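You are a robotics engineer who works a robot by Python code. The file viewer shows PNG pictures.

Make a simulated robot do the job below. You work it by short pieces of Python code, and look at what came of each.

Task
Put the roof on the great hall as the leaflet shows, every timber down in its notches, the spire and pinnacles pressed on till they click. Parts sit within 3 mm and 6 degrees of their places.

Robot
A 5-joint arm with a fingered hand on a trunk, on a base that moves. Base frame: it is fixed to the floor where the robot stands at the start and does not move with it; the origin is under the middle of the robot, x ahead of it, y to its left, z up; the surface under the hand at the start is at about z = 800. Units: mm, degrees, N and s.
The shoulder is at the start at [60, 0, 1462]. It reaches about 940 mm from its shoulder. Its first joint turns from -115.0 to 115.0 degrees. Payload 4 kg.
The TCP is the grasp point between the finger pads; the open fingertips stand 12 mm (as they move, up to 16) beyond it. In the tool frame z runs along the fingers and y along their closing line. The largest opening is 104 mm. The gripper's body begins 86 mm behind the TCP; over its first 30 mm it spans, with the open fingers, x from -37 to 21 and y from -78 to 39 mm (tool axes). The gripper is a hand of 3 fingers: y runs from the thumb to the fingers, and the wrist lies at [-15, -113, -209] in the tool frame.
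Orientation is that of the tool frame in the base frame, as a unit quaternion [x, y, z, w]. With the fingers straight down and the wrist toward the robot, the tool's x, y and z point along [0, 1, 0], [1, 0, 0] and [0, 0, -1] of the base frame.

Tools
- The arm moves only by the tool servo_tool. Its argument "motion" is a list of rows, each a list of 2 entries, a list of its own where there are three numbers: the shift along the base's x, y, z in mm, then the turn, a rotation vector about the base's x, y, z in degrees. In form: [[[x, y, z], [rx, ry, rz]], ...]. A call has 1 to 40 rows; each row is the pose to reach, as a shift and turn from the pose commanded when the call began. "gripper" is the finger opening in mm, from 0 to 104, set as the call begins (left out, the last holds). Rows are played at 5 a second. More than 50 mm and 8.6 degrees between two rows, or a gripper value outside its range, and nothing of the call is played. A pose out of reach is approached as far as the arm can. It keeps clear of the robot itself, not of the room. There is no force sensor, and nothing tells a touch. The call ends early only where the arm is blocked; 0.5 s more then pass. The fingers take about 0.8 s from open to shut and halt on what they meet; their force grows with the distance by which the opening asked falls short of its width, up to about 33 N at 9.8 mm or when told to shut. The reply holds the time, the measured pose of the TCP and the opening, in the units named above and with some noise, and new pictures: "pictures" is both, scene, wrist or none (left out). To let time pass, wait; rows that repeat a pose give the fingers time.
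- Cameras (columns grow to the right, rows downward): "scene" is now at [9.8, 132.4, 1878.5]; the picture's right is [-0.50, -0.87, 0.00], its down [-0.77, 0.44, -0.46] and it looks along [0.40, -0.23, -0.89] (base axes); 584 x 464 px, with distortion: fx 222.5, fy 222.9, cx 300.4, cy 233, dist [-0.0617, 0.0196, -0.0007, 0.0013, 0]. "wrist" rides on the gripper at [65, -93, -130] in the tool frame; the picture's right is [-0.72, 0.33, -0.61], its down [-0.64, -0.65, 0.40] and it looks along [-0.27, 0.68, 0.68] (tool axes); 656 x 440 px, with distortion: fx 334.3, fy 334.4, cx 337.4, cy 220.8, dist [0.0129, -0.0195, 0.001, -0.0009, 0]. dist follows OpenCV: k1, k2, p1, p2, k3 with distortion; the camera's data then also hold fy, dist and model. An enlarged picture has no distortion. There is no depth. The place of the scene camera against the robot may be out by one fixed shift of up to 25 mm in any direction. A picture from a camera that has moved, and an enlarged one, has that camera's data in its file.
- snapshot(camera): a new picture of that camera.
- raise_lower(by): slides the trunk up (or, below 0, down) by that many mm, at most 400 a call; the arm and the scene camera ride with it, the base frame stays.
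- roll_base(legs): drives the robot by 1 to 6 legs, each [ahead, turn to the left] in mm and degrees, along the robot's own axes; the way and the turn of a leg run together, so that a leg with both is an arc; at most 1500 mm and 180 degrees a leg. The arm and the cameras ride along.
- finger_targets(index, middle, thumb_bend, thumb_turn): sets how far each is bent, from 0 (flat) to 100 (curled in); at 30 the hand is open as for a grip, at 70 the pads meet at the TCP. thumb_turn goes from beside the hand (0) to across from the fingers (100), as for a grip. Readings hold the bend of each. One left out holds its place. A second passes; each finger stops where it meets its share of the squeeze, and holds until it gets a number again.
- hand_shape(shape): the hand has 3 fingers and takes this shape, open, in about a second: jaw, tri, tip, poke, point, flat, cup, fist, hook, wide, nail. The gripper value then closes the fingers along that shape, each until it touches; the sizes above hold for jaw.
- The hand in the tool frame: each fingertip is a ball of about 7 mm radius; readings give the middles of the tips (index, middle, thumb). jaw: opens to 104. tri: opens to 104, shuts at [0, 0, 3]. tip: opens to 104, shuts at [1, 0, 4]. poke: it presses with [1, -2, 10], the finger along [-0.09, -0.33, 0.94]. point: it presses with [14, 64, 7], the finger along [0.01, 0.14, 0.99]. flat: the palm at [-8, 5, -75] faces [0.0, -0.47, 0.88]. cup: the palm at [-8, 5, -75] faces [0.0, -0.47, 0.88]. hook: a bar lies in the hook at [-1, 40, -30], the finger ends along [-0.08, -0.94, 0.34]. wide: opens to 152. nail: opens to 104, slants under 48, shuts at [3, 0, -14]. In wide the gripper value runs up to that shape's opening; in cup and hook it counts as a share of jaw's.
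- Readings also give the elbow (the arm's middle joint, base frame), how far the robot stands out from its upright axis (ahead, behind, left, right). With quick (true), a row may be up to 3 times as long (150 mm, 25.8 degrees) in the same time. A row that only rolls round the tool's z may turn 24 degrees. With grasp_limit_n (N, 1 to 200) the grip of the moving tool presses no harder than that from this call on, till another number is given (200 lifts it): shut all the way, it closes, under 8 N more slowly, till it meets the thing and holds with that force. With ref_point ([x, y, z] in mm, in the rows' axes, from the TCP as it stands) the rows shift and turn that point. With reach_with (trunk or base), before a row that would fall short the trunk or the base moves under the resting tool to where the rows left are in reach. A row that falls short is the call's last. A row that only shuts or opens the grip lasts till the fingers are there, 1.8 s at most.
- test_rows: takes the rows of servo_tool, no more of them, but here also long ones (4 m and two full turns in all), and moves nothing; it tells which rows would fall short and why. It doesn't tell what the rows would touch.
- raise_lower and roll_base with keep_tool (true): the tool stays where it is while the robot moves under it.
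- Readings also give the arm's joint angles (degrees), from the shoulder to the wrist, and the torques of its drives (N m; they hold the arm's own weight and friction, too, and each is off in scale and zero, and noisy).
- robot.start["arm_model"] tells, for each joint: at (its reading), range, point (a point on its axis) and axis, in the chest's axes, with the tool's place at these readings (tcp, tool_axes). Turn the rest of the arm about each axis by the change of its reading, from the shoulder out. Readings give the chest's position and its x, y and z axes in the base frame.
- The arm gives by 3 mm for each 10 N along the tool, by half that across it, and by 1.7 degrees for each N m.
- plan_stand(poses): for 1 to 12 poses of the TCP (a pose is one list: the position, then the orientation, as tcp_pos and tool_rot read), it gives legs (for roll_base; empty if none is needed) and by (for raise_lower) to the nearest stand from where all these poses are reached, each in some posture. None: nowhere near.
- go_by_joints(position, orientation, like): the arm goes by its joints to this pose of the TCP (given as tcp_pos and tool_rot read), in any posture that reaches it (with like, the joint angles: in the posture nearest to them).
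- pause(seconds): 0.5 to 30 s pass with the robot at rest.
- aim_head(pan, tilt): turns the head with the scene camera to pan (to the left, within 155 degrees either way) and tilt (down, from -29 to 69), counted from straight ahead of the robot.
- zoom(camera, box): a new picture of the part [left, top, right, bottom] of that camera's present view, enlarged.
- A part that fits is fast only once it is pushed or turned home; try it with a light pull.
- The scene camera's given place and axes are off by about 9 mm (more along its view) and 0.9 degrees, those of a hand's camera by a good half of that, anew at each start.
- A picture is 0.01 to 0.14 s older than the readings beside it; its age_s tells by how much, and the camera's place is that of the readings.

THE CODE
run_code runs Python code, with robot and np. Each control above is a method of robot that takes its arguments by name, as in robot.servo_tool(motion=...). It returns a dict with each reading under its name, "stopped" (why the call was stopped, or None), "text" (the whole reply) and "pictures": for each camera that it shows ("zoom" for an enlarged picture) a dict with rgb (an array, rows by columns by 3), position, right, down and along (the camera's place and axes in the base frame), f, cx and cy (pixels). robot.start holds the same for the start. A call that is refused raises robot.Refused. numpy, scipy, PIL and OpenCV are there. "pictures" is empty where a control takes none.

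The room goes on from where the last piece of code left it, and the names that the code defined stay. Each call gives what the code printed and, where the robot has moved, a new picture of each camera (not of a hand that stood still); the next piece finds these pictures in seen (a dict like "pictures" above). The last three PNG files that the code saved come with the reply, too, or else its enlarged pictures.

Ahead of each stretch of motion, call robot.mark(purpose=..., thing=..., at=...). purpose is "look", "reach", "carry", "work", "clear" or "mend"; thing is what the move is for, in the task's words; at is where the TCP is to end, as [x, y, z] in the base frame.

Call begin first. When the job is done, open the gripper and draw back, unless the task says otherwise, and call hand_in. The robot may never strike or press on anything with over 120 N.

Request:
begin()

```text
The code runs in /workdir/runs/start0.
t: 0.0
tcp_pos: [188.4, -257.4, 1020.2]
tool_rot: [0.954, 0.179, 0.066, 0.231]
finger_gap: 103.5
shape: jaw
bend: [30.0, 30.0, 30.0, 97.0]
fingertips: [[5.2, 57.7, 2.9], [-10.9, 58.9, 3.7], [-0.4, -57.9, 2.9]]
joint angles: [67.0, 92.9, 0.0, 137.4, 0.0, -115.2, 2.7]
joint torques: [1.24, -10.51, -0.17, 4.42, -0.02, -0.69, -0.17]
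elbow: [189.1, -310.7, 1405.6]
trunk travel left (down, up): [-975.0, 15.0]
robot x, y, heading: [-0.8, -1.0, 0.1]
stands out: [286.0, 286.0, 326.0, 393.0]
chest position: [0.5, 0.7, 1461.6]
chest axes: [[1.0, 0.0, 0.0], [0.0, 1.0, 0.0], [0.0, 0.0, 1.0]]
head pan, tilt: [-30.0, 62.8]
at 0 s; pictures: scene, wrist
```

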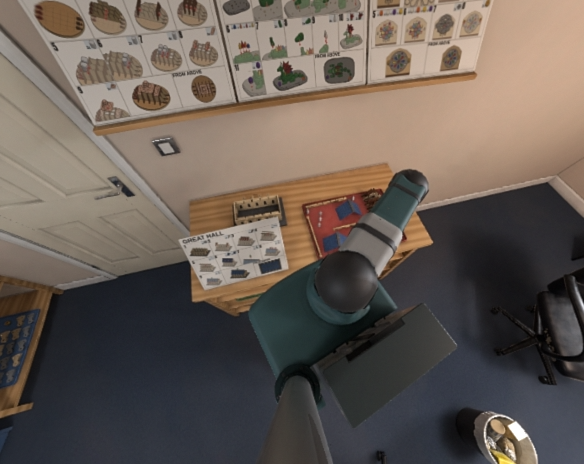

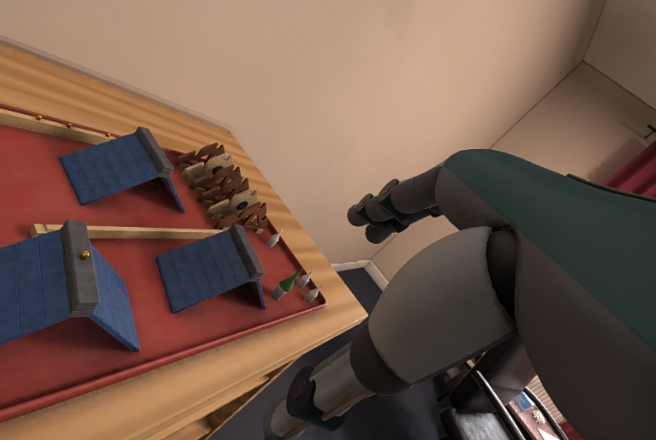

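```python
print(robot.start.keys())
for k,v in robot.start.items():
    if k not in('pictures','text'): print(k,v)
for c,p in robot.start['pictures'].items():
    print(c,{k:v for k,v in p.items() if k!='rgb'})
a=robot.zoom(camera='scene',box=[175,210,295,300])
b=robot.zoom(camera='scene',box=[220,180,300,240])
c=robot.zoom(camera='scene',box=[295,175,405,265])
```

```text
dict_keys(['stopped', 'text', 't', 'tcp_pos', 'tool_rot', 'finger_gap', 'shape', 'bend', 'fingertips', 'joint angles', 'joint torques', 'elbow', 'trunk travel left (down, up)', 'robot x, y, heading', 'stands out', 'chest position', 'chest axes', 'head pan, tilt', 'pictures', 'arm_model'])
stopped None
t 0.0
tcp_pos [188.4, -257.4, 1020.2]
tool_rot [0.954, 0.179, 0.066, 0.231]
finger_gap 103.5
shape jaw
bend [30.0, 30.0, 30.0, 97.0]
fingertips [[5.2, 57.7, 2.9], [-10.9, 58.9, 3.7], [-0.4, -57.9, 2.9]]
joint angles [67.0, 92.9, 0.0, 137.4, 0.0, -115.2, 2.7]
joint torques [1.24, -10.51, -0.17, 4.42, -0.02, -0.69, -0.17]
elbow [189.1, -310.7, 1405.6]
trunk travel left (down, up) [-975.0, 15.0]
robot x, y, heading [-0.8, -1.0, 0.1]
stands out [286.0, 286.0, 326.0, 393.0]
chest position [0.5, 0.7, 1461.6]
chest axes [[1.0, 0.0, 0.0], [0.0, 1.0, 0.0], [0.0, 0.0, 1.0]]
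head pan, tilt [-30.0, 62.8]
arm_model {'at': [66.98, 92.95, 0.0, 137.43, 0.0, -115.17, 2.72], 'range': [[-112.0, 112.0], [-18.0, 155.0], [0.0, 0.0], [2.0, 147.0], [0.0, 0.0], [-115.0, 115.0], [-172.0, 172.0]], 'point': [[60.0, 0.0, -99.9], [60.0, 0.1, 0.1], [99.8, -93.5, -5.2], [191.8, -310.1, -54.7], [166.9, -251.6, -155.8], [94.3, -80.6, -309.6], [119.1, -138.9, -339.5]], 'axis': [[0.0, 0.0, -1.0], [0.9203, 0.3911, 0.0], [0.0, 0.0, 0.0], [0.9203, 0.3911, 0.0], [0.0, 0.0, 0.0], [0.9203, 0.3911, 0.0], [0.3539, -0.8327, -0.4259]], 'slides': [False, False, False, False, False, False, False], 'tcp': [187.3, -256.6, -441.1], 'tool_axes': [[0.9272, 0.3721, 0.0429], [0.311, -0.8286, 0.4654], [0.2087, -0.4182, -0.884]]}
scene {'position': array([   9.8,  132.4, 1878.5]), 'right': array([-0.5003, -0.8658,  0.    ]), 'down': array([-0.7699,  0.4449, -0.4574]), 'along': array([ 0.3961, -0.2288, -0.8893]), 'f': 222.5, 'cx': 300.4, 'cy': 233.0, 'fy': 222.9, 'dist': array([-0.0617,  0.0196, -0.0007,  0.0013,  0.    ]), 'model': 'radial', 'age_s': 0.113}
wrist {'position': array([ 191.9, -101.3, 1094.5]), 'right': array([-0.6935, -0.2816,  0.6631]), 'down': array([-0.7126,  0.133 , -0.6888]), 'along': array([ 0.1058, -0.9503, -0.2928]), 'f': 334.3, 'cx': 337.4, 'cy': 220.8, 'fy': 334.4, 'dist': array([ 0.0129, -0.0195,  0.001 , -0.0009,  0.    ]), 'model': 'radial', 'age_s': 0.12}
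at 0 s; pictures: 002_zoom.png, 003_zoom.png, 004_zoom.png
```

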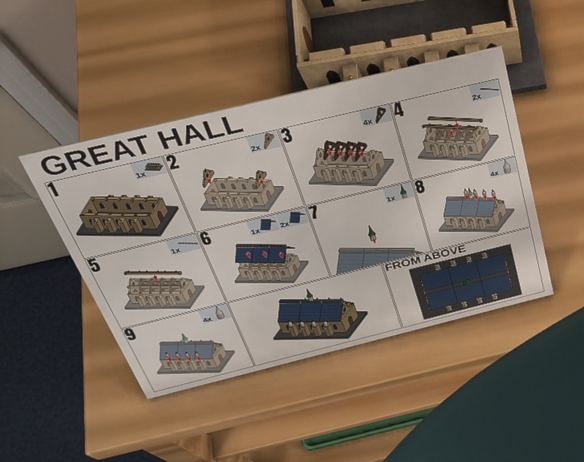

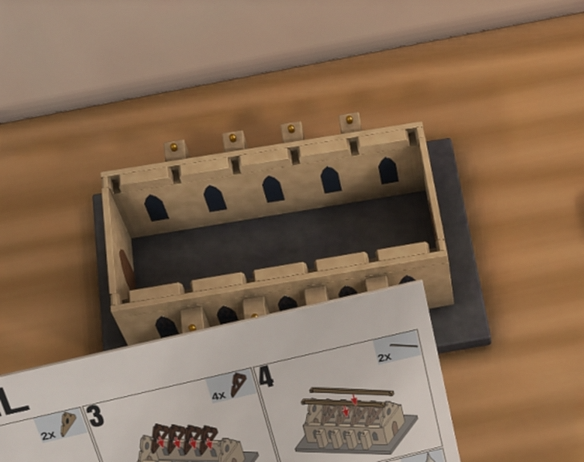

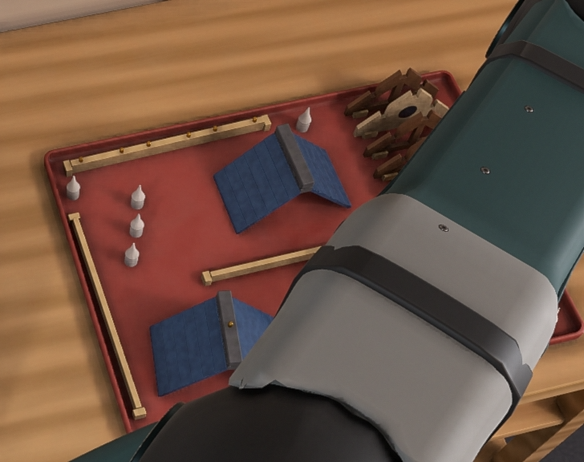

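```python
a=robot.zoom(camera='scene',box=[185,228,245,276])
b=robot.zoom(camera='scene',box=[230,218,290,266])
c=robot.zoom(camera='scene',box=[198,250,258,298])
print({k:v for k,v in a['pictures']['zoom'].items() if k!='rgb'})
print(a['text'])
```

```text
{'position': array([   9.8,  132.4, 1878.5]), 'right': array([-0.5003, -0.8658,  0.    ]), 'down': array([-0.7699,  0.4449, -0.4574]), 'along': array([ 0.3961, -0.2288, -0.8893]), 'f': 2092.1, 'cx': 1107.3, 'cy': 48.5, 'age_s': 0.113}
9.40 times; it has an f, cx and cy of its own
at 0 s; pictures: 005_zoom.png, 006_zoom.png, 007_zoom.png
```

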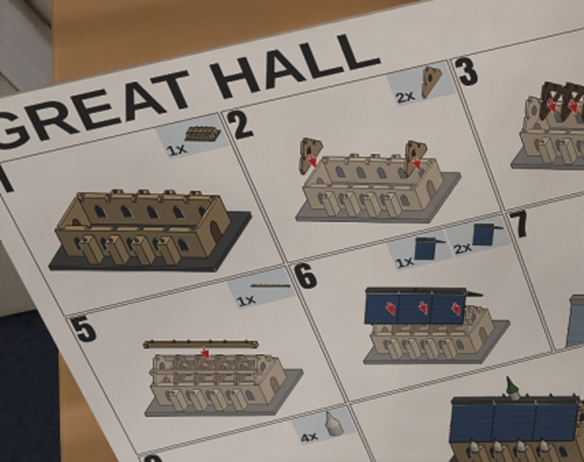

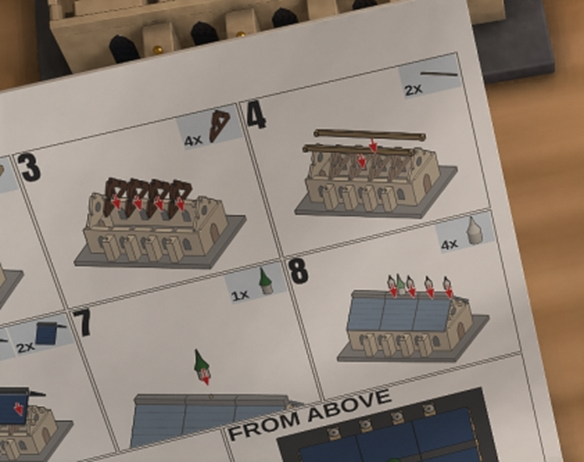

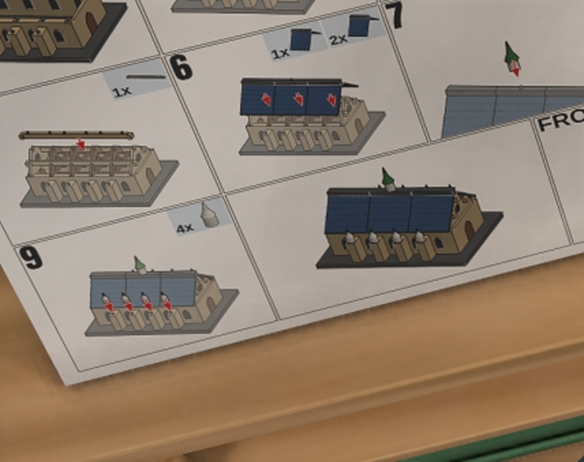

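```python
import cv2, math
from PIL import Image, ImageDraw
from scipy.spatial.transform import Rotation as Rot
np.set_printoptions(precision=2,suppress=True,linewidth=160)
def camR(p): return np.array([p['right'],p['down'],p['along']],float)
def Kd(p):
    K=np.array([[p['f'],0,p['cx']],[0,p.get('fy',p['f']),p['cy']],[0,0,1.]])
    return K,np.array(p.get('dist',np.zeros(5)),float)
def ray(p,uv):
    K,d=Kd(p); uv=np.array(uv,float).reshape(-1,1,2)
    n=cv2.undistortPointsIter(uv,K,d,None,None,(3,50,1e-9)).reshape(-1,2)
    r=np.c_[n,np.ones(len(n))]@camR(p)
    return r/np.linalg.norm(r,axis=1)[:,None]
def onz(p,uv,z):
    r=ray(p,uv); o=np.array(p['position'],float)
    return o+r*((z-o[2])/r[:,2])[:,None]
def proj(p,X):
    X=np.array(X,float).reshape(-1,3); c=(X-p['position'])@camR(p).T
    K,d=Kd(p)
    return cv2.projectPoints(c,np.zeros(3),np.zeros(3),K,d)[0].reshape(-1,2)
S0=robot.start['pictures']['scene']; W0=robot.start['pictures']['wrist']
print('table',onz(S0,[[190,203],[387,163],[433,243],[192,301]],800))
print('floor wall',onz(S0,[[425,210],[555,181],[60,292],[180,262]],0))
Z={}
Z['hall']=robot.zoom(camera='scene',box=[220,180,300,240])['pictures']['zoom']
Z['tray']=robot.zoom(camera='scene',box=[295,175,405,265])['pictures']['zoom']
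Z['leaf']=robot.zoom(camera='scene',box=[175,210,295,300])['pictures']['zoom']
print('hall base',onz(Z['hall'],[[94,196],[452,139],[491,343]],806))
print('hall top',onz(Z['hall'],[[103,174],[421,123],[446,252],[111,305]],860))
print('tray',onz(Z['tray'],[[45,153],[450,71],[582,330],[130,430]],810))
print('leaf',onz(Z['leaf'],[[19,156],[501,47],[553,294],[148,398]],800))
a=robot.zoom(camera='wrist',box=[160,125,290,250])
a=robot.zoom(camera='wrist',box=[220,210,340,320])
a=robot.zoom(camera='wrist',box=[0,90,300,380])
```

```text
table [[ 993.22  324.84  800.  ]
 [ 653.28 -899.11  800.  ]
 [  77.48 -736.84  800.  ]
 [ 433.29  488.82  800.  ]]
floor wall [[  438.4  -1582.57     0.  ]
 [  -26.64 -3181.46     0.  ]
 [ 1396.82  1763.37    -0.  ]
 [ 1136.95   742.41     0.  ]]
hall base [[ 844.12  108.01  806.  ]
 [ 749.9  -167.35  806.  ]
 [ 565.52 -103.78  806.  ]]
hall top [[ 817.7    95.55  860.  ]
 [ 738.38 -138.42  860.  ]
 [ 623.02  -99.9   860.  ]
 [ 705.58  134.93  860.  ]]
tray [[ 641.5  -243.32  810.  ]
 [ 502.12 -718.93  810.  ]
 [ 166.15 -618.85  810.  ]
 [ 309.27 -148.68  810.  ]]
leaf [[789.43 454.84 800.  ]
 [644.48 -84.5  800.  ]
 [344.02   8.6  800.  ]
 [453.49 417.16 800.  ]]
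at 0 s; pictures: 011_zoom.png, 012_zoom.png, 013_zoom.png
```

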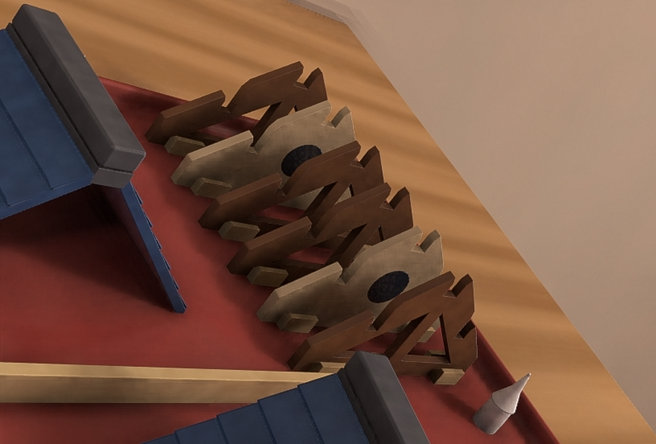

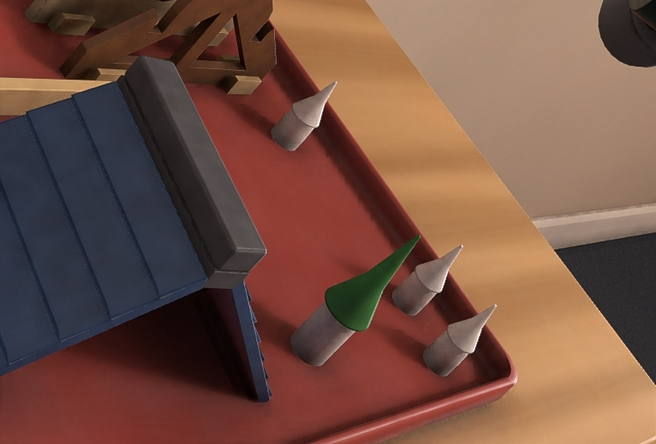

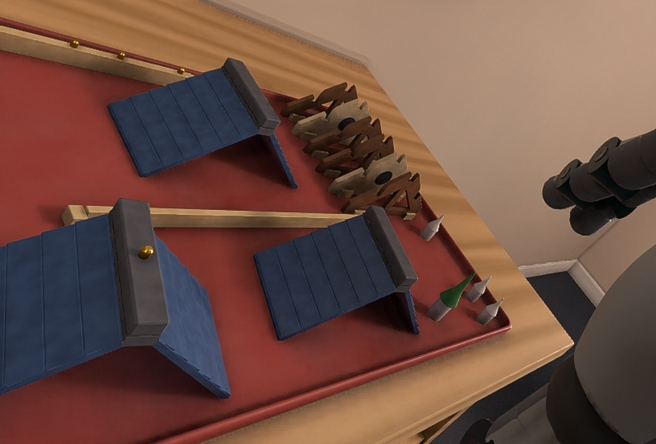

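```python
a=robot.zoom(camera='scene',box=[170,240,340,375])
a=robot.zoom(camera='scene',box=[300,200,470,335])
a=robot.zoom(camera='wrist',box=[150,230,430,440])
```

```text
at 0 s; pictures: 014_zoom.png, 015_zoom.png, 016_zoom.png
```

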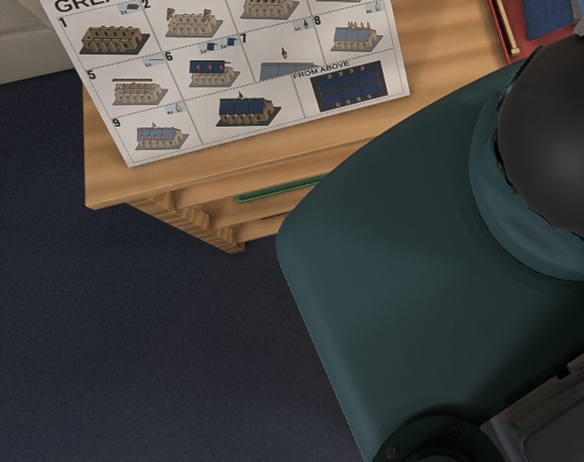

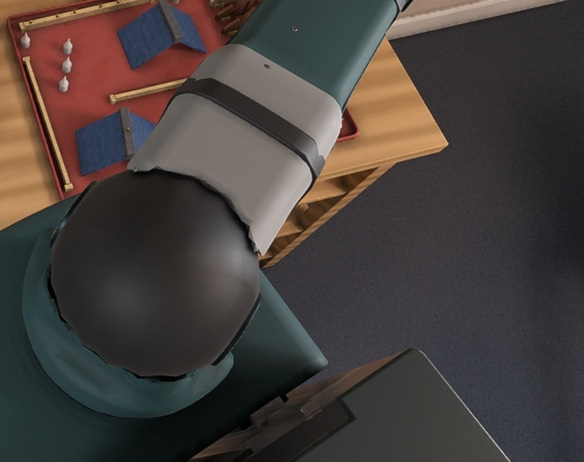

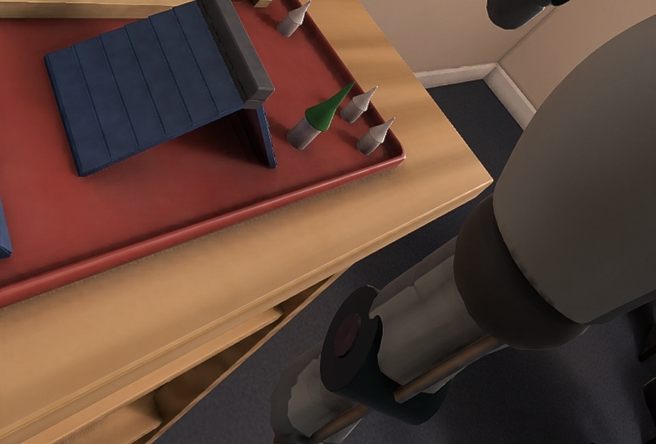

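```python
TH=np.radians(-15.5)
U=np.array([np.cos(TH),np.sin(TH),0]);V=np.array([-np.sin(TH),np.cos(TH),0]);UP=np.array([0,0,1.])
T=np.array([U,V,UP])
def tb(X): return np.array(X,float)@T.T
def bt(X): return np.array(X,float)@T
print(tb(onz(S0,[[239.9,313.4],[376,277]],0)))
print(tb(onz(S0,[[190,203],[387,163],[433,243],[192,301]],800)))
print('chest plate', onz(S0,[[250,310],[276,372],[397,306],[318,262]],1340))
print('column', onz(S0,[[314,367],[421,303],[457,346],[355,427]],1600))
AM=robot.start['arm_model']
q0=np.array(AM['at']);PT=np.array(AM['point']);AX=np.array(AM['axis'])
def fk_chest(q,allpts=False):
    R=np.eye(3);t=np.zeros(3);pts=[]
    for i in range(7):
        pts.append(R@PT[i]+t)
        if np.linalg.norm(AX[i])<.5: continue
        Ri=Rot.from_rotvec(AX[i]/np.linalg.norm(AX[i])*np.radians(q[i]-q0[i])).as_matrix()
        t=t+R@(PT[i]-Ri@PT[i]);R=R@Ri
    p=R@np.array(AM['tcp'])+t;M=R@np.array(AM['tool_axes']).T
    return (p,M,np.array(pts)) if allpts else (p,M)
p,M,pts=fk_chest([0,90,0,2,0,0,0],True);print(p,M,pts)
p,M,pts=fk_chest([0,90,0,90,0,0,0],True);print(p,M,pts)
Mt=np.array(AM['tool_axes']);print('roll axis in tool',Mt@AX[6],'wrist in tool',Mt@(PT[5]-AM['tcp']),Mt@(PT[6]-AM['tcp']))
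print(np.linalg.norm(PT[3]-PT[1]),np.linalg.norm(PT[5]-PT[3]))
a=robot.zoom(camera='scene',box=[200,260,480,464])
```

```text
[[ 324.66  546.15    0.  ]
 [ 329.43 -639.58    0.  ]]
[[ 870.29  578.46  800.  ]
 [ 869.8  -691.83  800.  ]
 [ 271.57 -689.34  800.  ]
 [ 286.9   586.84  800.  ]]
chest plate [[ 133.88  196.69 1340.  ]
 [  -8.16  202.24 1340.  ]
 [ -32.08 -106.62 1340.  ]
 [ 155.17   -3.45 1340.  ]]
column [[ -15.91  130.26 1600.  ]
 [ -24.55  -19.41 1600.  ]
 [ -82.34  -21.8  1600.  ]
 [ -81.94  122.7  1600.  ]]
[989.13  15.21 -55.78] [[-0.    0.63  0.78]
 [ 1.    0.    0.  ]
 [-0.    0.78 -0.63]] [[ 60.     0.   -99.9 ]
 [ 59.91   0.04   0.1 ]
 [161.76   0.07   0.04]
 [399.32   0.04 -37.28]
 [514.     0.01  -3.93]
 [755.03   0.09 -12.34]
 [825.04   0.12 -14.86]]
[ 401.41   15.17 -627.38] [[-0.   0.8 -0.6]
 [ 1.   0.  -0. ]
 [ 0.  -0.6 -0.8]] [[  60.      0.    -99.9 ]
 [  59.91    0.04    0.1 ]
 [ 161.76    0.07    0.04]
 [ 399.32    0.04  -37.28]
 [ 436.65    0.01 -150.73]
 [ 436.66    0.07 -391.9 ]
 [ 436.59    0.09 -461.96]]
roll axis in tool [0.  0.6 0.8] wrist in tool [ -15.1  -113.56 -209.26] [ -15.08  -71.45 -153.27]
341.4649615992833 356.5817017178532
at 0 s; pictures: 017_zoom.png
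```

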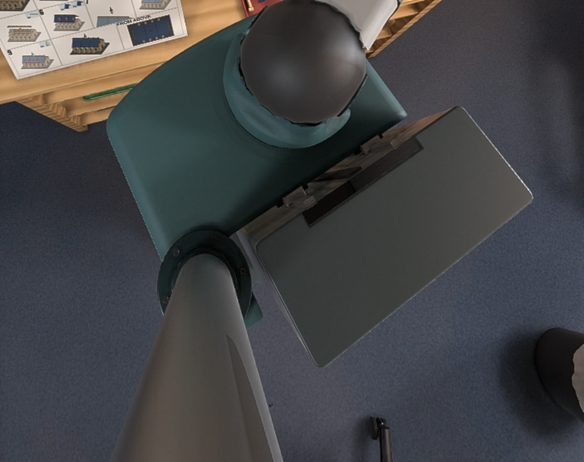

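```python
import time
from scipy.optimize import least_squares
def save(img,name,scale=1):
    im=Image.fromarray(np.ascontiguousarray(img))
    if scale!=1: im=im.resize((int(im.width*scale),int(im.height*scale)),Image.BICUBIC)
    im.save(name)
uv=np.array([[19,156],[501,47],[553,294],[148,398]],float)
def leafpts(x):
    u,v,yaw,tilt,w,h=x
    e=np.array([np.sin(yaw),-np.cos(yaw),0]);n=np.array([np.cos(yaw),np.sin(yaw),0]);up=n*np.cos(tilt)+UP*np.sin(tilt)
    o=np.array([u,v,800.])
    return np.array([o+up*h,o+up*h+e*w,o+e*w,o])
r=least_squares(lambda x:(proj(Z['leaf'],bt(leafpts(x)))-uv).ravel(),[325,524,0,1,420,300])
print(r.x,np.degrees(r.x[2:4]),r.fun);print(leafpts(r.x))
Z['h1']=robot.zoom(camera='scene',box=[228,190,262,228])['pictures']['zoom']
Z['h2']=robot.zoom(camera='scene',box=[255,188,291,228])['pictures']['zoom']
r=robot.zoom(camera='scene',box=[340,183,392,223]);Z['r1']=r['pictures']['zoom'];print(r.keys())
```

```text
[325.68 523.19   0.01   1.04 423.68 301.62] [ 0.44 59.43] [-0.05 -0.03 -0.49  0.17  0.64  0.05 -0.   -0.2 ]
[[ 479.09  524.37 1059.69]
 [ 482.36  100.7  1059.69]
 [ 328.94   99.52  800.  ]
 [ 325.68  523.19  800.  ]]
dict_keys(['stopped', 'text', '11.02 times; it has an f, cx and cy of its own', 'pictures'])
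at 0 s; pictures: 018_zoom.png, 019_zoom.png, 020_zoom.png
```

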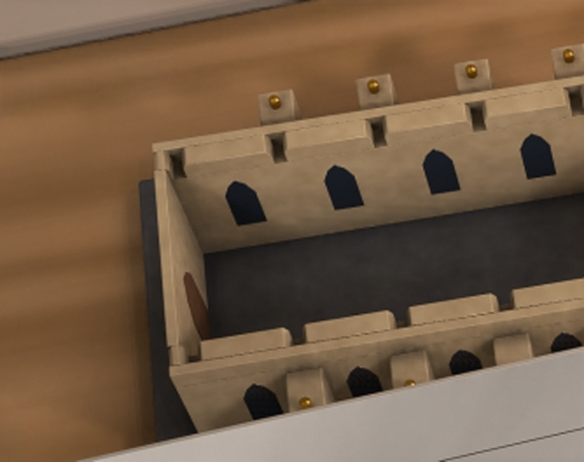

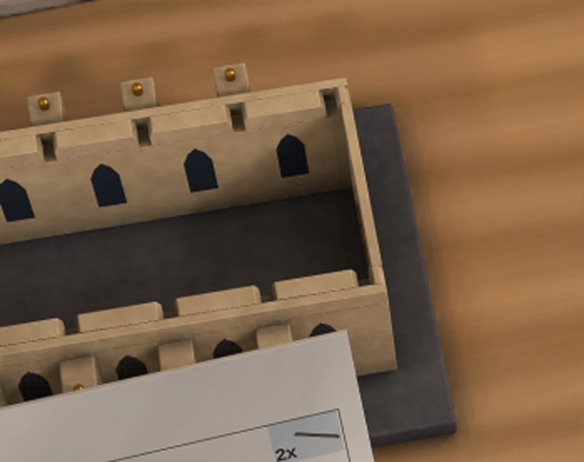

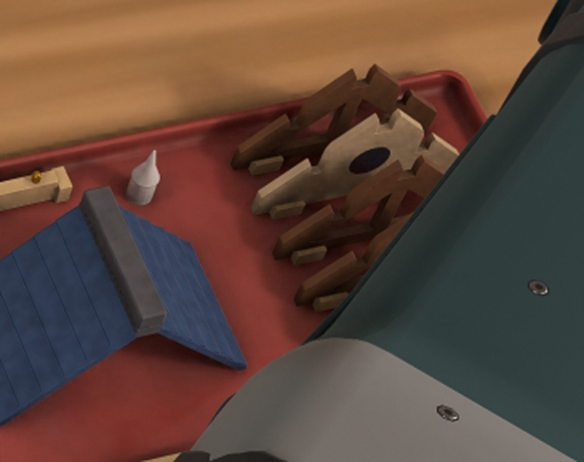

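```python
def zoom(cam,box):
    return robot.zoom(camera=cam,box=[int(round(b)) for b in box])['pictures']['zoom']
def grid(p,name,step=50,scale=2,gain=1.0,pts=None,lines=None,crop=None):
    img=np.clip(p['rgb'].astype(float)*gain,0,255).astype(np.uint8)
    x0,y0,x1,y1=crop if crop else (0,0,img.shape[1],img.shape[0])
    im=Image.fromarray(img[y0:y1,x0:x1]).resize((int((x1-x0)*scale),int((y1-y0)*scale)),Image.BICUBIC)
    d=ImageDraw.Draw(im,'RGBA')
    f=lambda x,y:((x-x0+.5)*scale-.5,(y-y0+.5)*scale-.5)
    if step:
        for x in range((x0//step+1)*step,x1,step):
            d.line([f(x,y0),f(x,y1)],fill=(0,255,255,60));d.text((f(x,y0)[0]+2,2),str(x),fill=(255,255,0,255))
        for y in range((y0//step+1)*step,y1,step):
            d.line([f(x0,y),f(x1,y)],fill=(0,255,255,60));d.text((2,f(x0,y)[1]+2),str(y),fill=(255,255,0,255))
    if lines is not None:
        for L in lines:
            q=proj(p,L); d.line([f(*a) for a in q],fill=(0,255,0,200))
    if pts is not None:
        for a in proj(p,pts):
            x,y=f(*a); d.ellipse([x-3,y-3,x+3,y+3],outline=(255,0,255,255))
    im.save(name)
Z['wr1']=zoom('wrist',[165,170,275,244]);grid(Z['wr1'],'a.png',gain=1.6)
Z['wr2']=zoom('wrist',[165,135,275,209]);grid(Z['wr2'],'b.png',gain=1.6)
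grid(Z['r1'],'c.png',gain=1.6)
```

```text
at 0 s; pictures: a.png, b.png, c.png
```

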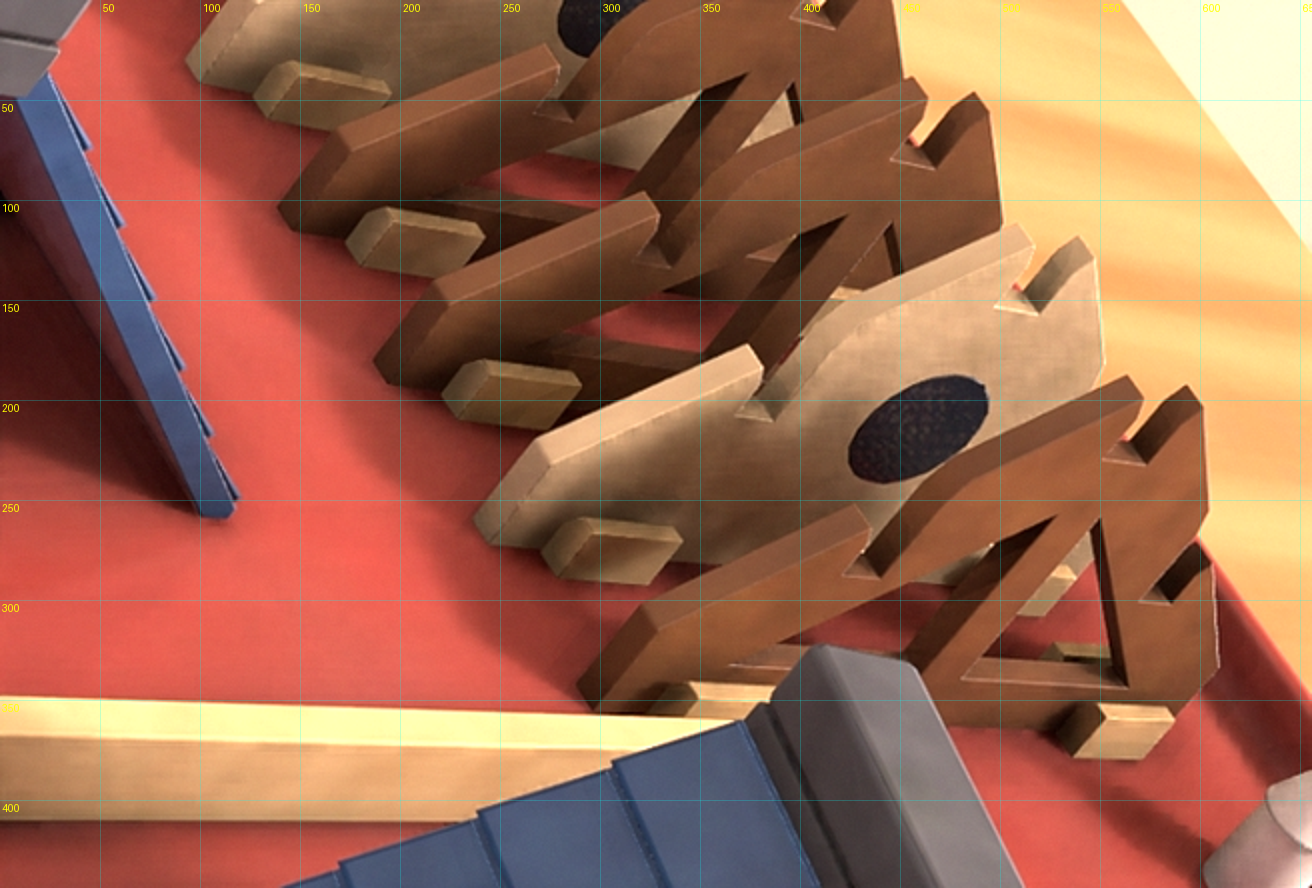

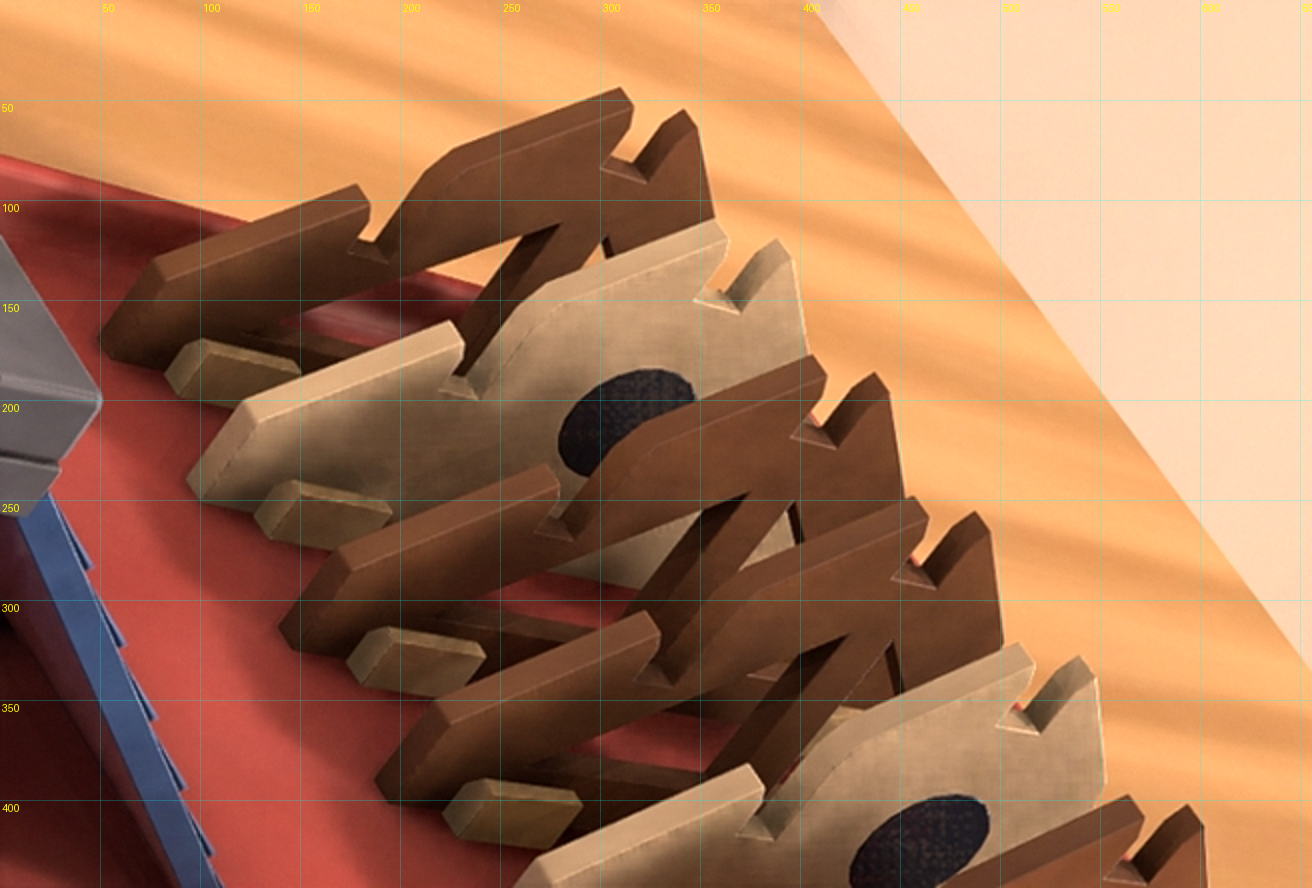

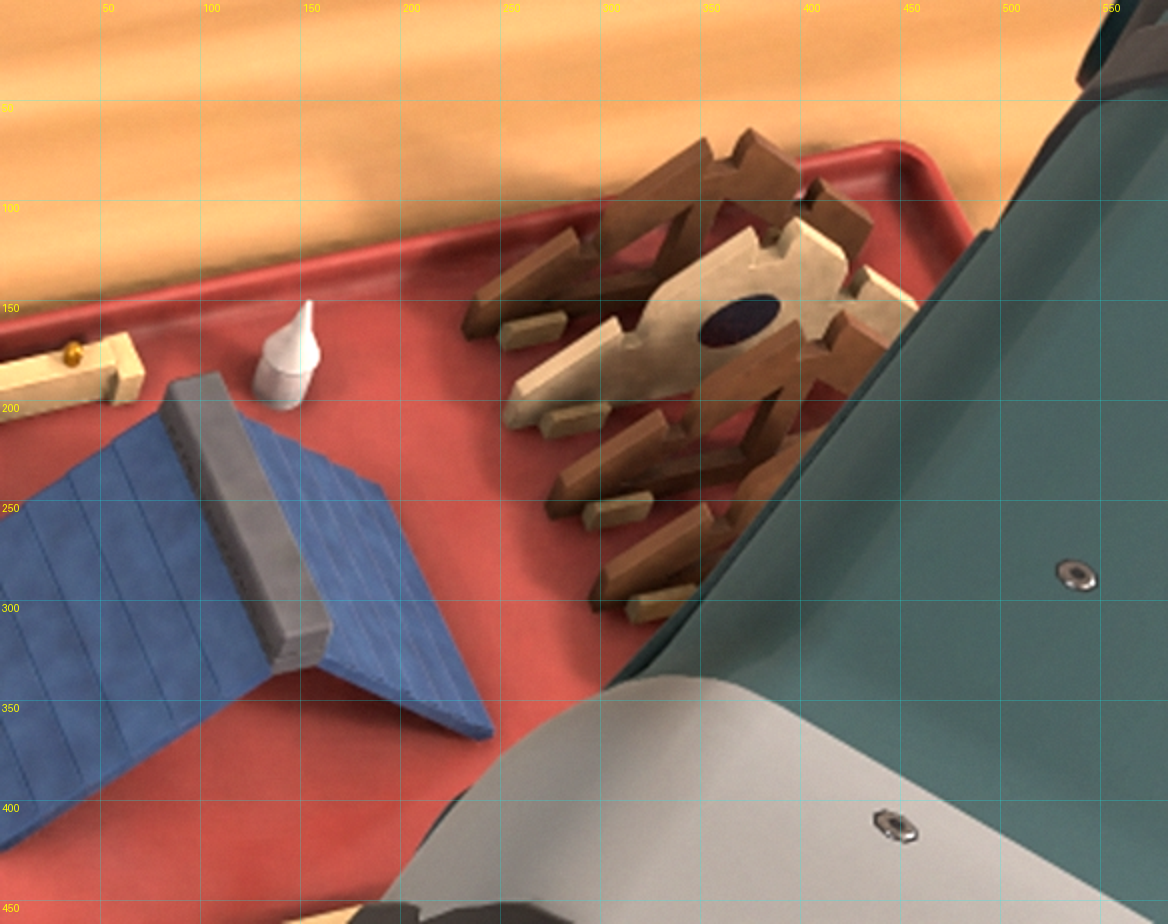

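```python
def onplane(p,uv,P0,n):
    r=ray(p,uv);o=np.array(p['position'],float)
    return o+r*(((P0-o)@n)/(r@n))[:,None]
def tri(obs):
    A=np.zeros((3,3));b=np.zeros(3)
    for p,uv in obs:
        r=ray(p,[uv])[0];M=np.eye(3)-np.outer(r,r);A+=M;b+=M@p['position']
    X=np.linalg.solve(A,b)
    return X,[np.linalg.norm(np.cross(X-p['position'],ray(p,[uv])[0])) for p,uv in obs]
h=lambda L:np.array(L,float)/2
P=onz(Z['wr1'],h([[203,80],[296,229],[388,383],[493,545],[595,710]]),803);print(tb(P))
print('scene',tb(onz(Z['r1'],h([[470,338],[510,430],[552,518],[596,612]]),803)))
print('truss6 right',tb(onz(Z['wr1'],h([[1160,733]]),803)))
out=h([[595,710],[657,624],[872,534],[869,578],[948,485],[980,462],[1143,398],[1142,412],[1103,459],[1147,464],[1186,418],[1203,405],[1209,512],[1172,603],[1140,600],[1217,578],[1219,666],[962,678],[1128,686],[1101,519]])
Q=tb(onplane(Z['wr1'],out,P[4],U));print(Q-tb(P[4]))
Q=tb(onplane(Z['wr1'],h([[493,545],[552,466],[764,373],[738,415],[775,420],[850,325],[885,303],[1035,246],[996,306],[1039,313],[1096,256],[1105,365]]),P[3],U));print(Q-tb(P[3]))
print('thick',tb(onz(Z['wr1'],h([[493,545],[474,520]]),803)))
```

```text
[[ 627.77 -428.75  803.  ]
 [ 596.77 -428.47  803.  ]
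 [ 565.86 -427.44  803.  ]
 [ 534.89 -427.87  803.  ]
 [ 504.51 -427.43  803.  ]]
scene [[ 650.26 -418.23  803.  ]
 [ 619.49 -417.37  803.  ]
 [ 590.4  -417.51  803.  ]
 [ 560.02 -417.44  803.  ]]
truss6 right [[ 505.83 -541.97  803.  ]]
[[   0.      0.      0.  ]
 [   0.      1.31   16.36]
 [   0.    -21.96   35.89]
 [   0.    -27.77   27.94]
 [   0.    -28.02   46.07]
 [   0.    -30.24   50.8 ]
 [   0.    -49.74   66.06]
 [   0.    -51.74   63.62]
 [   0.    -51.9    54.33]
 [   0.    -60.99   54.57]
 [  -0.    -60.95   63.81]
 [   0.    -62.07   66.57]
 [   0.    -81.36   47.28]
 [   0.    -90.04   28.77]
 [  -0.    -82.81   28.74]
 [   0.    -94.98   34.67]
 [   0.   -112.35   16.63]
 [   0.    -60.5    10.33]
 [  -0.    -96.06   11.  ]
 [   0.    -61.16   43.42]]
[[  0.    -0.     0.  ]
 [  0.     0.54  15.12]
 [  0.   -21.33  36.23]
 [  0.   -22.62  28.26]
 [  0.   -29.46  28.3 ]
 [  0.   -29.13  46.85]
 [  0.   -31.99  51.63]
 [  0.   -49.75  66.15]
 [  0.   -51.58  54.61]
 [  0.   -60.37  54.8 ]
 [  0.   -62.14  66.62]
 [  0.   -80.98  47.6 ]]
thick [[ 534.89 -427.87  803.  ]
 [ 539.54 -427.31  803.  ]]
at 0 s; pictures: none, as the robot has not moved
```

```python
r=robot.snapshot(camera='wrist');print(r.keys());print(r['text'])
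L=[robot.snapshot(camera='wrist')['pictures']['wrist'] for i in range(8)]
print(np.array([np.r_[p['position'],p['along']*100,p['right']*100] for p in L]))
r=robot.test_rows(motion=[[[0,0,0],[0,0,0]]]);print(r)
Z['t1']=zoom('scene',[300,195,372,252]);grid(Z['t1'],'a.png',gain=1.3)
Z['t2']=zoom('wrist',[20,115,240,262]);grid(Z['t2'],'b.png',gain=1.3)
Z['t3']=zoom('wrist',[0,205,220,352]);grid(Z['t3'],'c.png',gain=1.3)
```

```text
dict_keys(['stopped', 'text', 'taken', 'pictures'])
taken
[[ 191.9  -101.3  1094.5    10.58  -95.03  -29.28  -69.35  -28.16   66.31]
 [ 191.9  -101.3  1094.5    10.58  -95.03  -29.28  -69.35  -28.16   66.31]
 [ 191.9  -101.3  1094.5    10.58  -95.03  -29.28  -69.35  -28.16   66.31]
 [ 191.9  -101.3  1094.5    10.58  -95.03  -29.28  -69.35  -28.16   66.31]
 [ 191.9  -101.3  1094.5    10.58  -95.03  -29.28  -69.35  -28.16   66.31]
 [ 191.9  -101.3  1094.5    10.58  -95.03  -29.28  -69.35  -28.16   66.31]
 [ 191.9  -101.3  1094.5    10.58  -95.03  -29.28  -69.35  -28.16   66.31]
 [ 191.9  -101.3  1094.5    10.58  -95.03  -29.28  -69.35  -28.16   66.31]]
{'stopped': None, 'text': 'every row is in reach\nfingertips at the last pose, as now bent (base frame): [[211.0, -304.0, 1046.0], [196.0, -311.0, 1045.0], [169.0, -209.0, 992.0]]', 'every row is in reach': '', 'fingertips at the last pose, as now bent (base frame)': [[211.0, -304.0, 1046.0], [196.0, -311.0, 1045.0], [169.0, -209.0, 992.0]], 'pictures': {}}
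at 0 s; pictures: scene, wrist, a.png, b.png, c.png
```

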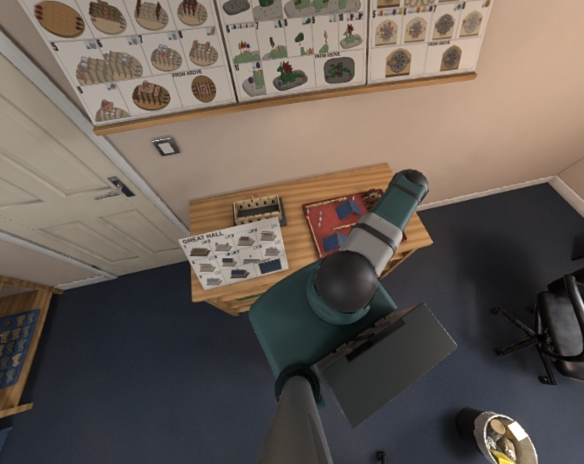

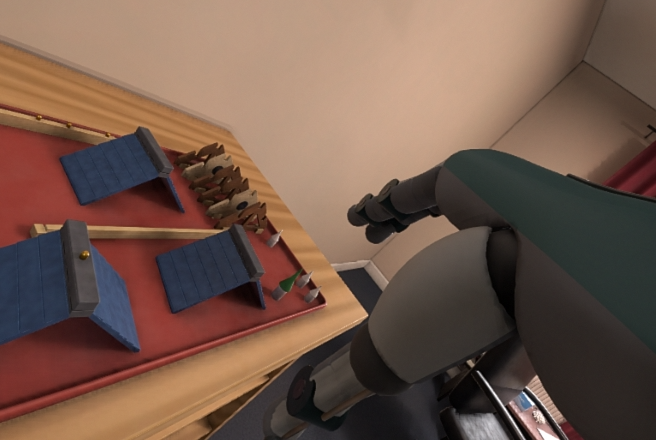

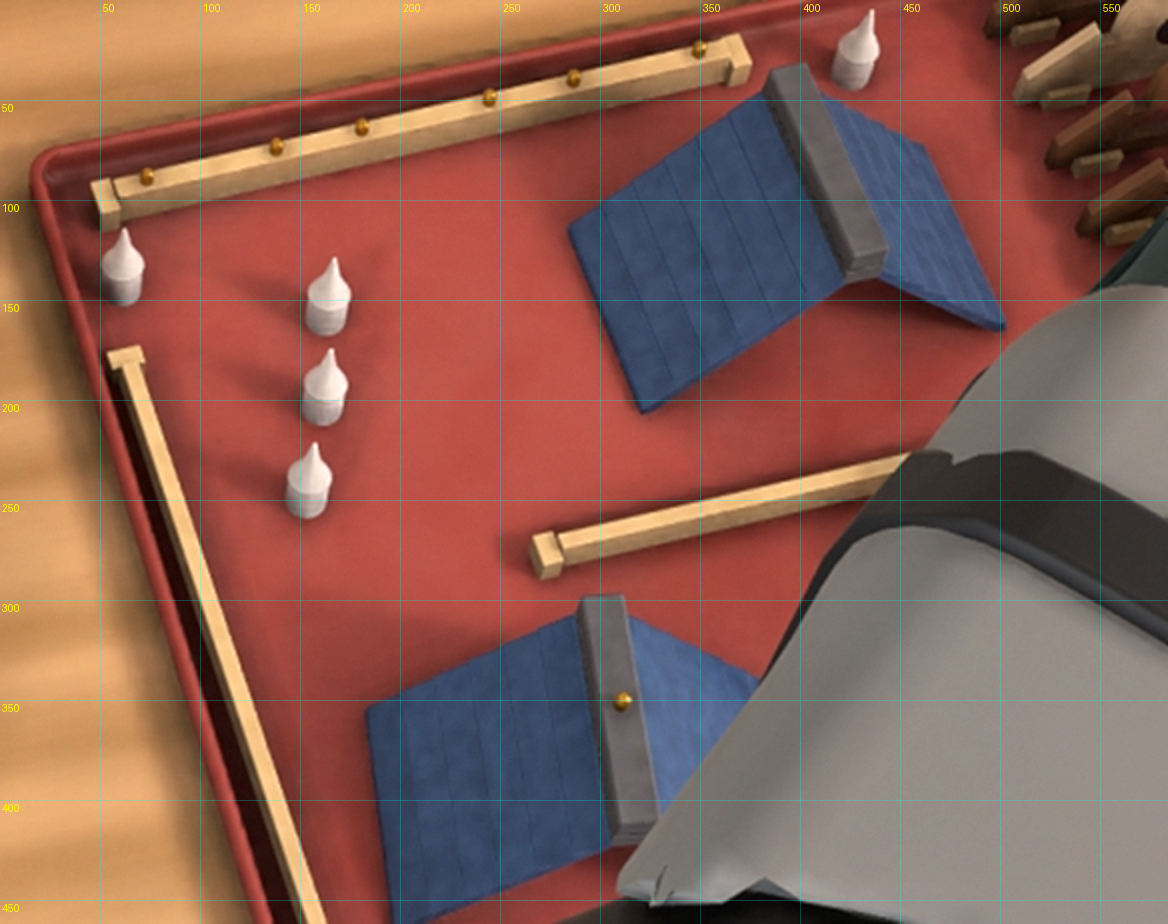

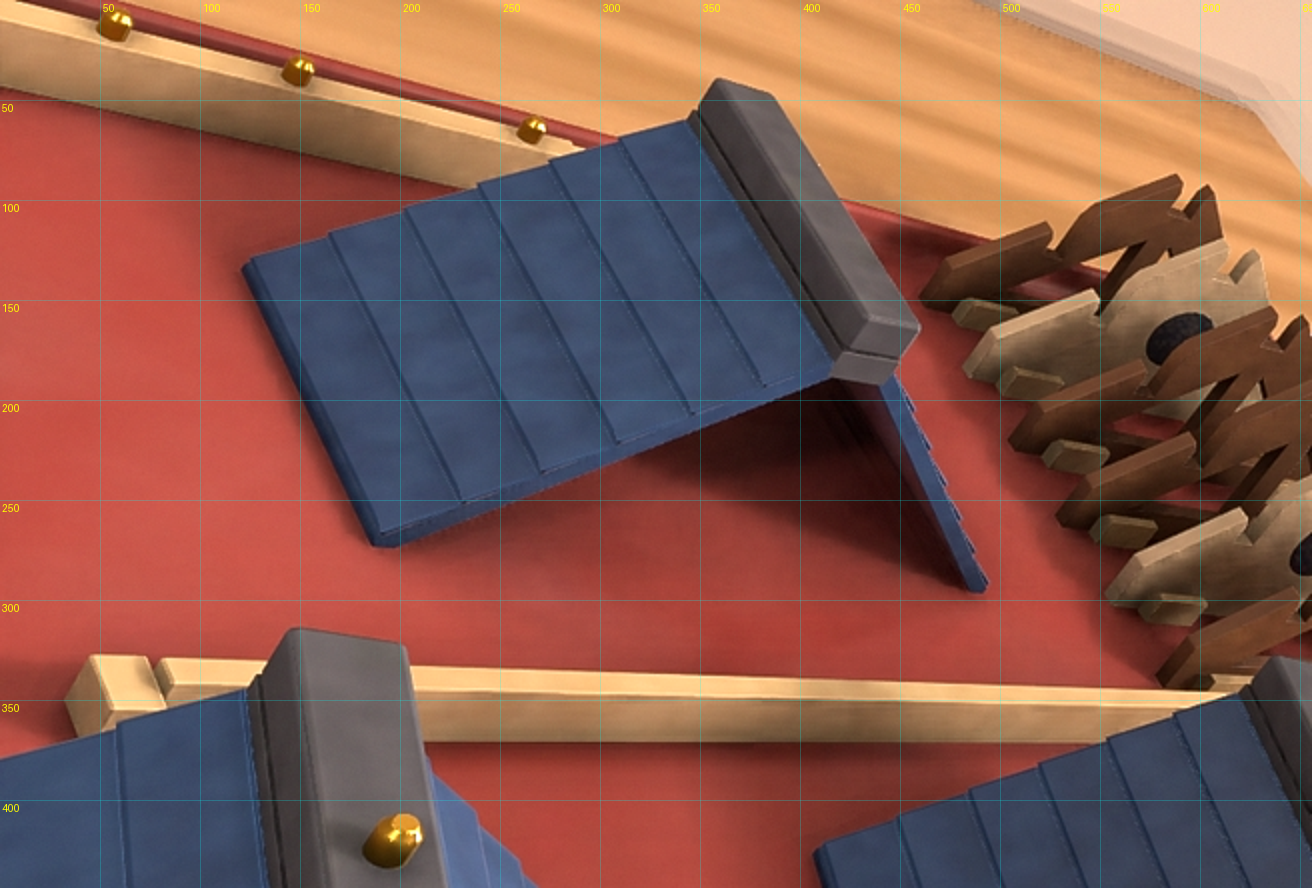

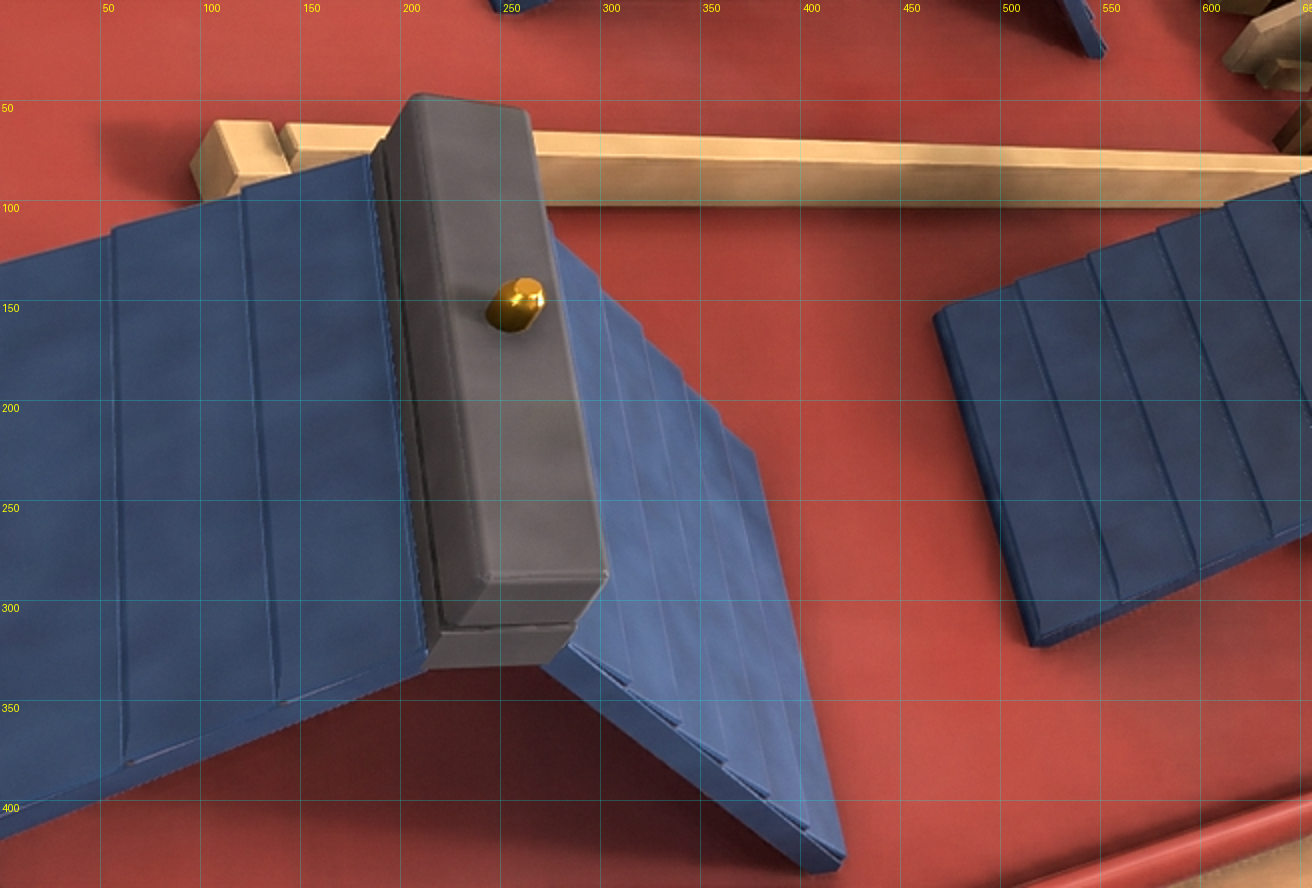

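```python
print('roofA eaves (wrist)',tb(onz(Z['t2'],h([[245,275],[378,546],[980,593]]),803)))
print('roofA eaves (scene)',tb(onz(Z['t1'],h([[569,233],[644,414],[1004,329],[926,148]]),803)))
print('roofB eaves (scene)',tb(onz(Z['t1'],h([[366,711],[396,924]]),803)))
print('roofB eave (wrist)',tb(onz(Z['t3'],h([[820,872]]),803)))
print('roofC eaves (wrist)',tb(onz(Z['t3'],h([[935,320],[1035,647]]),803)))
E=onz(Z['t2'],h([[385,547],[980,593]]),803);e=E[1]-E[0];e/=np.linalg.norm(e);n=np.cross(e,UP)
Q=onplane(Z['t2'],h([[385,547],[980,593],[832,378],[880,385],[848,351],[897,358],[872,321],[920,328],[381,532]]),E[0],n)
print('profile',np.c_[(Q-E.mean(0))@e,Q[:,2]-803], 'yaw',np.degrees(np.arctan2(*tb(n)[[1,0]])))
zt=Q[6,2];print('capA',tb(onz(Z['t2'],h([[872,321],[920,328],[718,79],[772,94]]),zt)))
print('capB',tb(onz(Z['t3'],h([[486,580],[608,576],[416,94],[527,111]]),zt)))
print('ridge (scene)',tb(onz(Z['t1'],h([[100,230],[750,80]]),803)))
print('purlin1 (scene)',tb(onz(Z['tray'],[[75,218],[139,414]],810)))
print('purlin2 (scene)',tb(onz(Z['t1'],h([[545,577],[880,497]]),803)),tb(onz(Z['t2'],h([[420,741],[1100,742]]),803)))
print('pins (scene)',tb(onz(Z['t1'],h([[123,291],[326,320],[323,411],[307,503],[851,77]]),803)))
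print('wrist smalls',tb(onz(W0,[[271.5,242],[277.5,294],[299,286],[308.5,298]],803)))
print('tray corner (wrist)',tb(onz(W0,[[326,305]],812)),'table corner',tb(onz(W0,[[367,316],[231,130]],800)))
a=robot.zoom(camera='scene',box=[0,150,240,400])
a=robot.zoom(camera='scene',box=[400,130,584,400])
```

```text
roofA eaves (wrist) [[ 610.69 -248.36  803.  ]
 [ 532.01 -250.16  803.  ]
 [ 534.99 -385.67  803.  ]]
roofA eaves (scene) [[ 607.84 -241.04  803.  ]
 [ 530.27 -242.31  803.  ]
 [ 531.33 -376.25  803.  ]
 [ 610.21 -377.64  803.  ]]
roofB eaves (scene) [[ 445.05 -115.12  803.  ]
 [ 369.64 -101.98  803.  ]]
roofB eave (wrist) [[ 342.25 -239.87  803.  ]]
roofC eaves (wrist) [[ 451.27 -305.39  803.  ]
 [ 373.08 -291.58  803.  ]]
profile [[-67.19   0.  ]
 [ 67.19   0.  ]
 [ -5.84  58.57]
 [  5.25  58.97]
 [ -6.41  66.25]
 [  4.8   66.88]
 [ -5.78  74.99]
 [  5.17  75.77]
 [-69.37   3.81]] yaw -178.68547057120358
capA [[ 533.31 -312.71  877.99]
 [ 534.72 -324.67  877.99]
 [ 614.17 -311.38  877.99]
 [ 615.2  -324.41  877.99]]
capB [[ 354.17 -169.15  877.99]
 [ 352.44 -181.38  877.99]
 [ 432.05 -182.71  877.99]
 [ 429.94 -195.34  877.99]]
ridge (scene) [[ 651.02  -79.4   803.  ]
 [ 654.43 -326.31  803.  ]]
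purlin1 (scene) [[591.21 -73.17 810.  ]
 [351.92 -74.37 810.  ]]
purlin2 (scene) [[ 478.04 -188.74  803.  ]
 [ 478.73 -309.81  803.  ]] [[ 481.24 -242.41  803.  ]
 [ 484.19 -394.93  803.  ]]
pins (scene) [[ 624.2   -80.54  803.  ]
 [ 594.66 -146.54  803.  ]
 [ 559.37 -134.77  803.  ]
 [ 525.76 -118.87  803.  ]
 [ 646.43 -362.5   803.  ]]
wrist smalls [[ 478.53 -546.67  803.  ]
 [ 369.81 -471.46  803.  ]
 [ 376.19 -537.36  803.  ]
 [ 349.84 -540.45  803.  ]]
tray corner (wrist) [[ 324.47 -559.62  812.  ]] table corner [[ 279.25 -694.13  800.  ]
 [ 900.57 -721.32  800.  ]]
at 0 s; pictures: 037_zoom.png, 038_zoom.png
```

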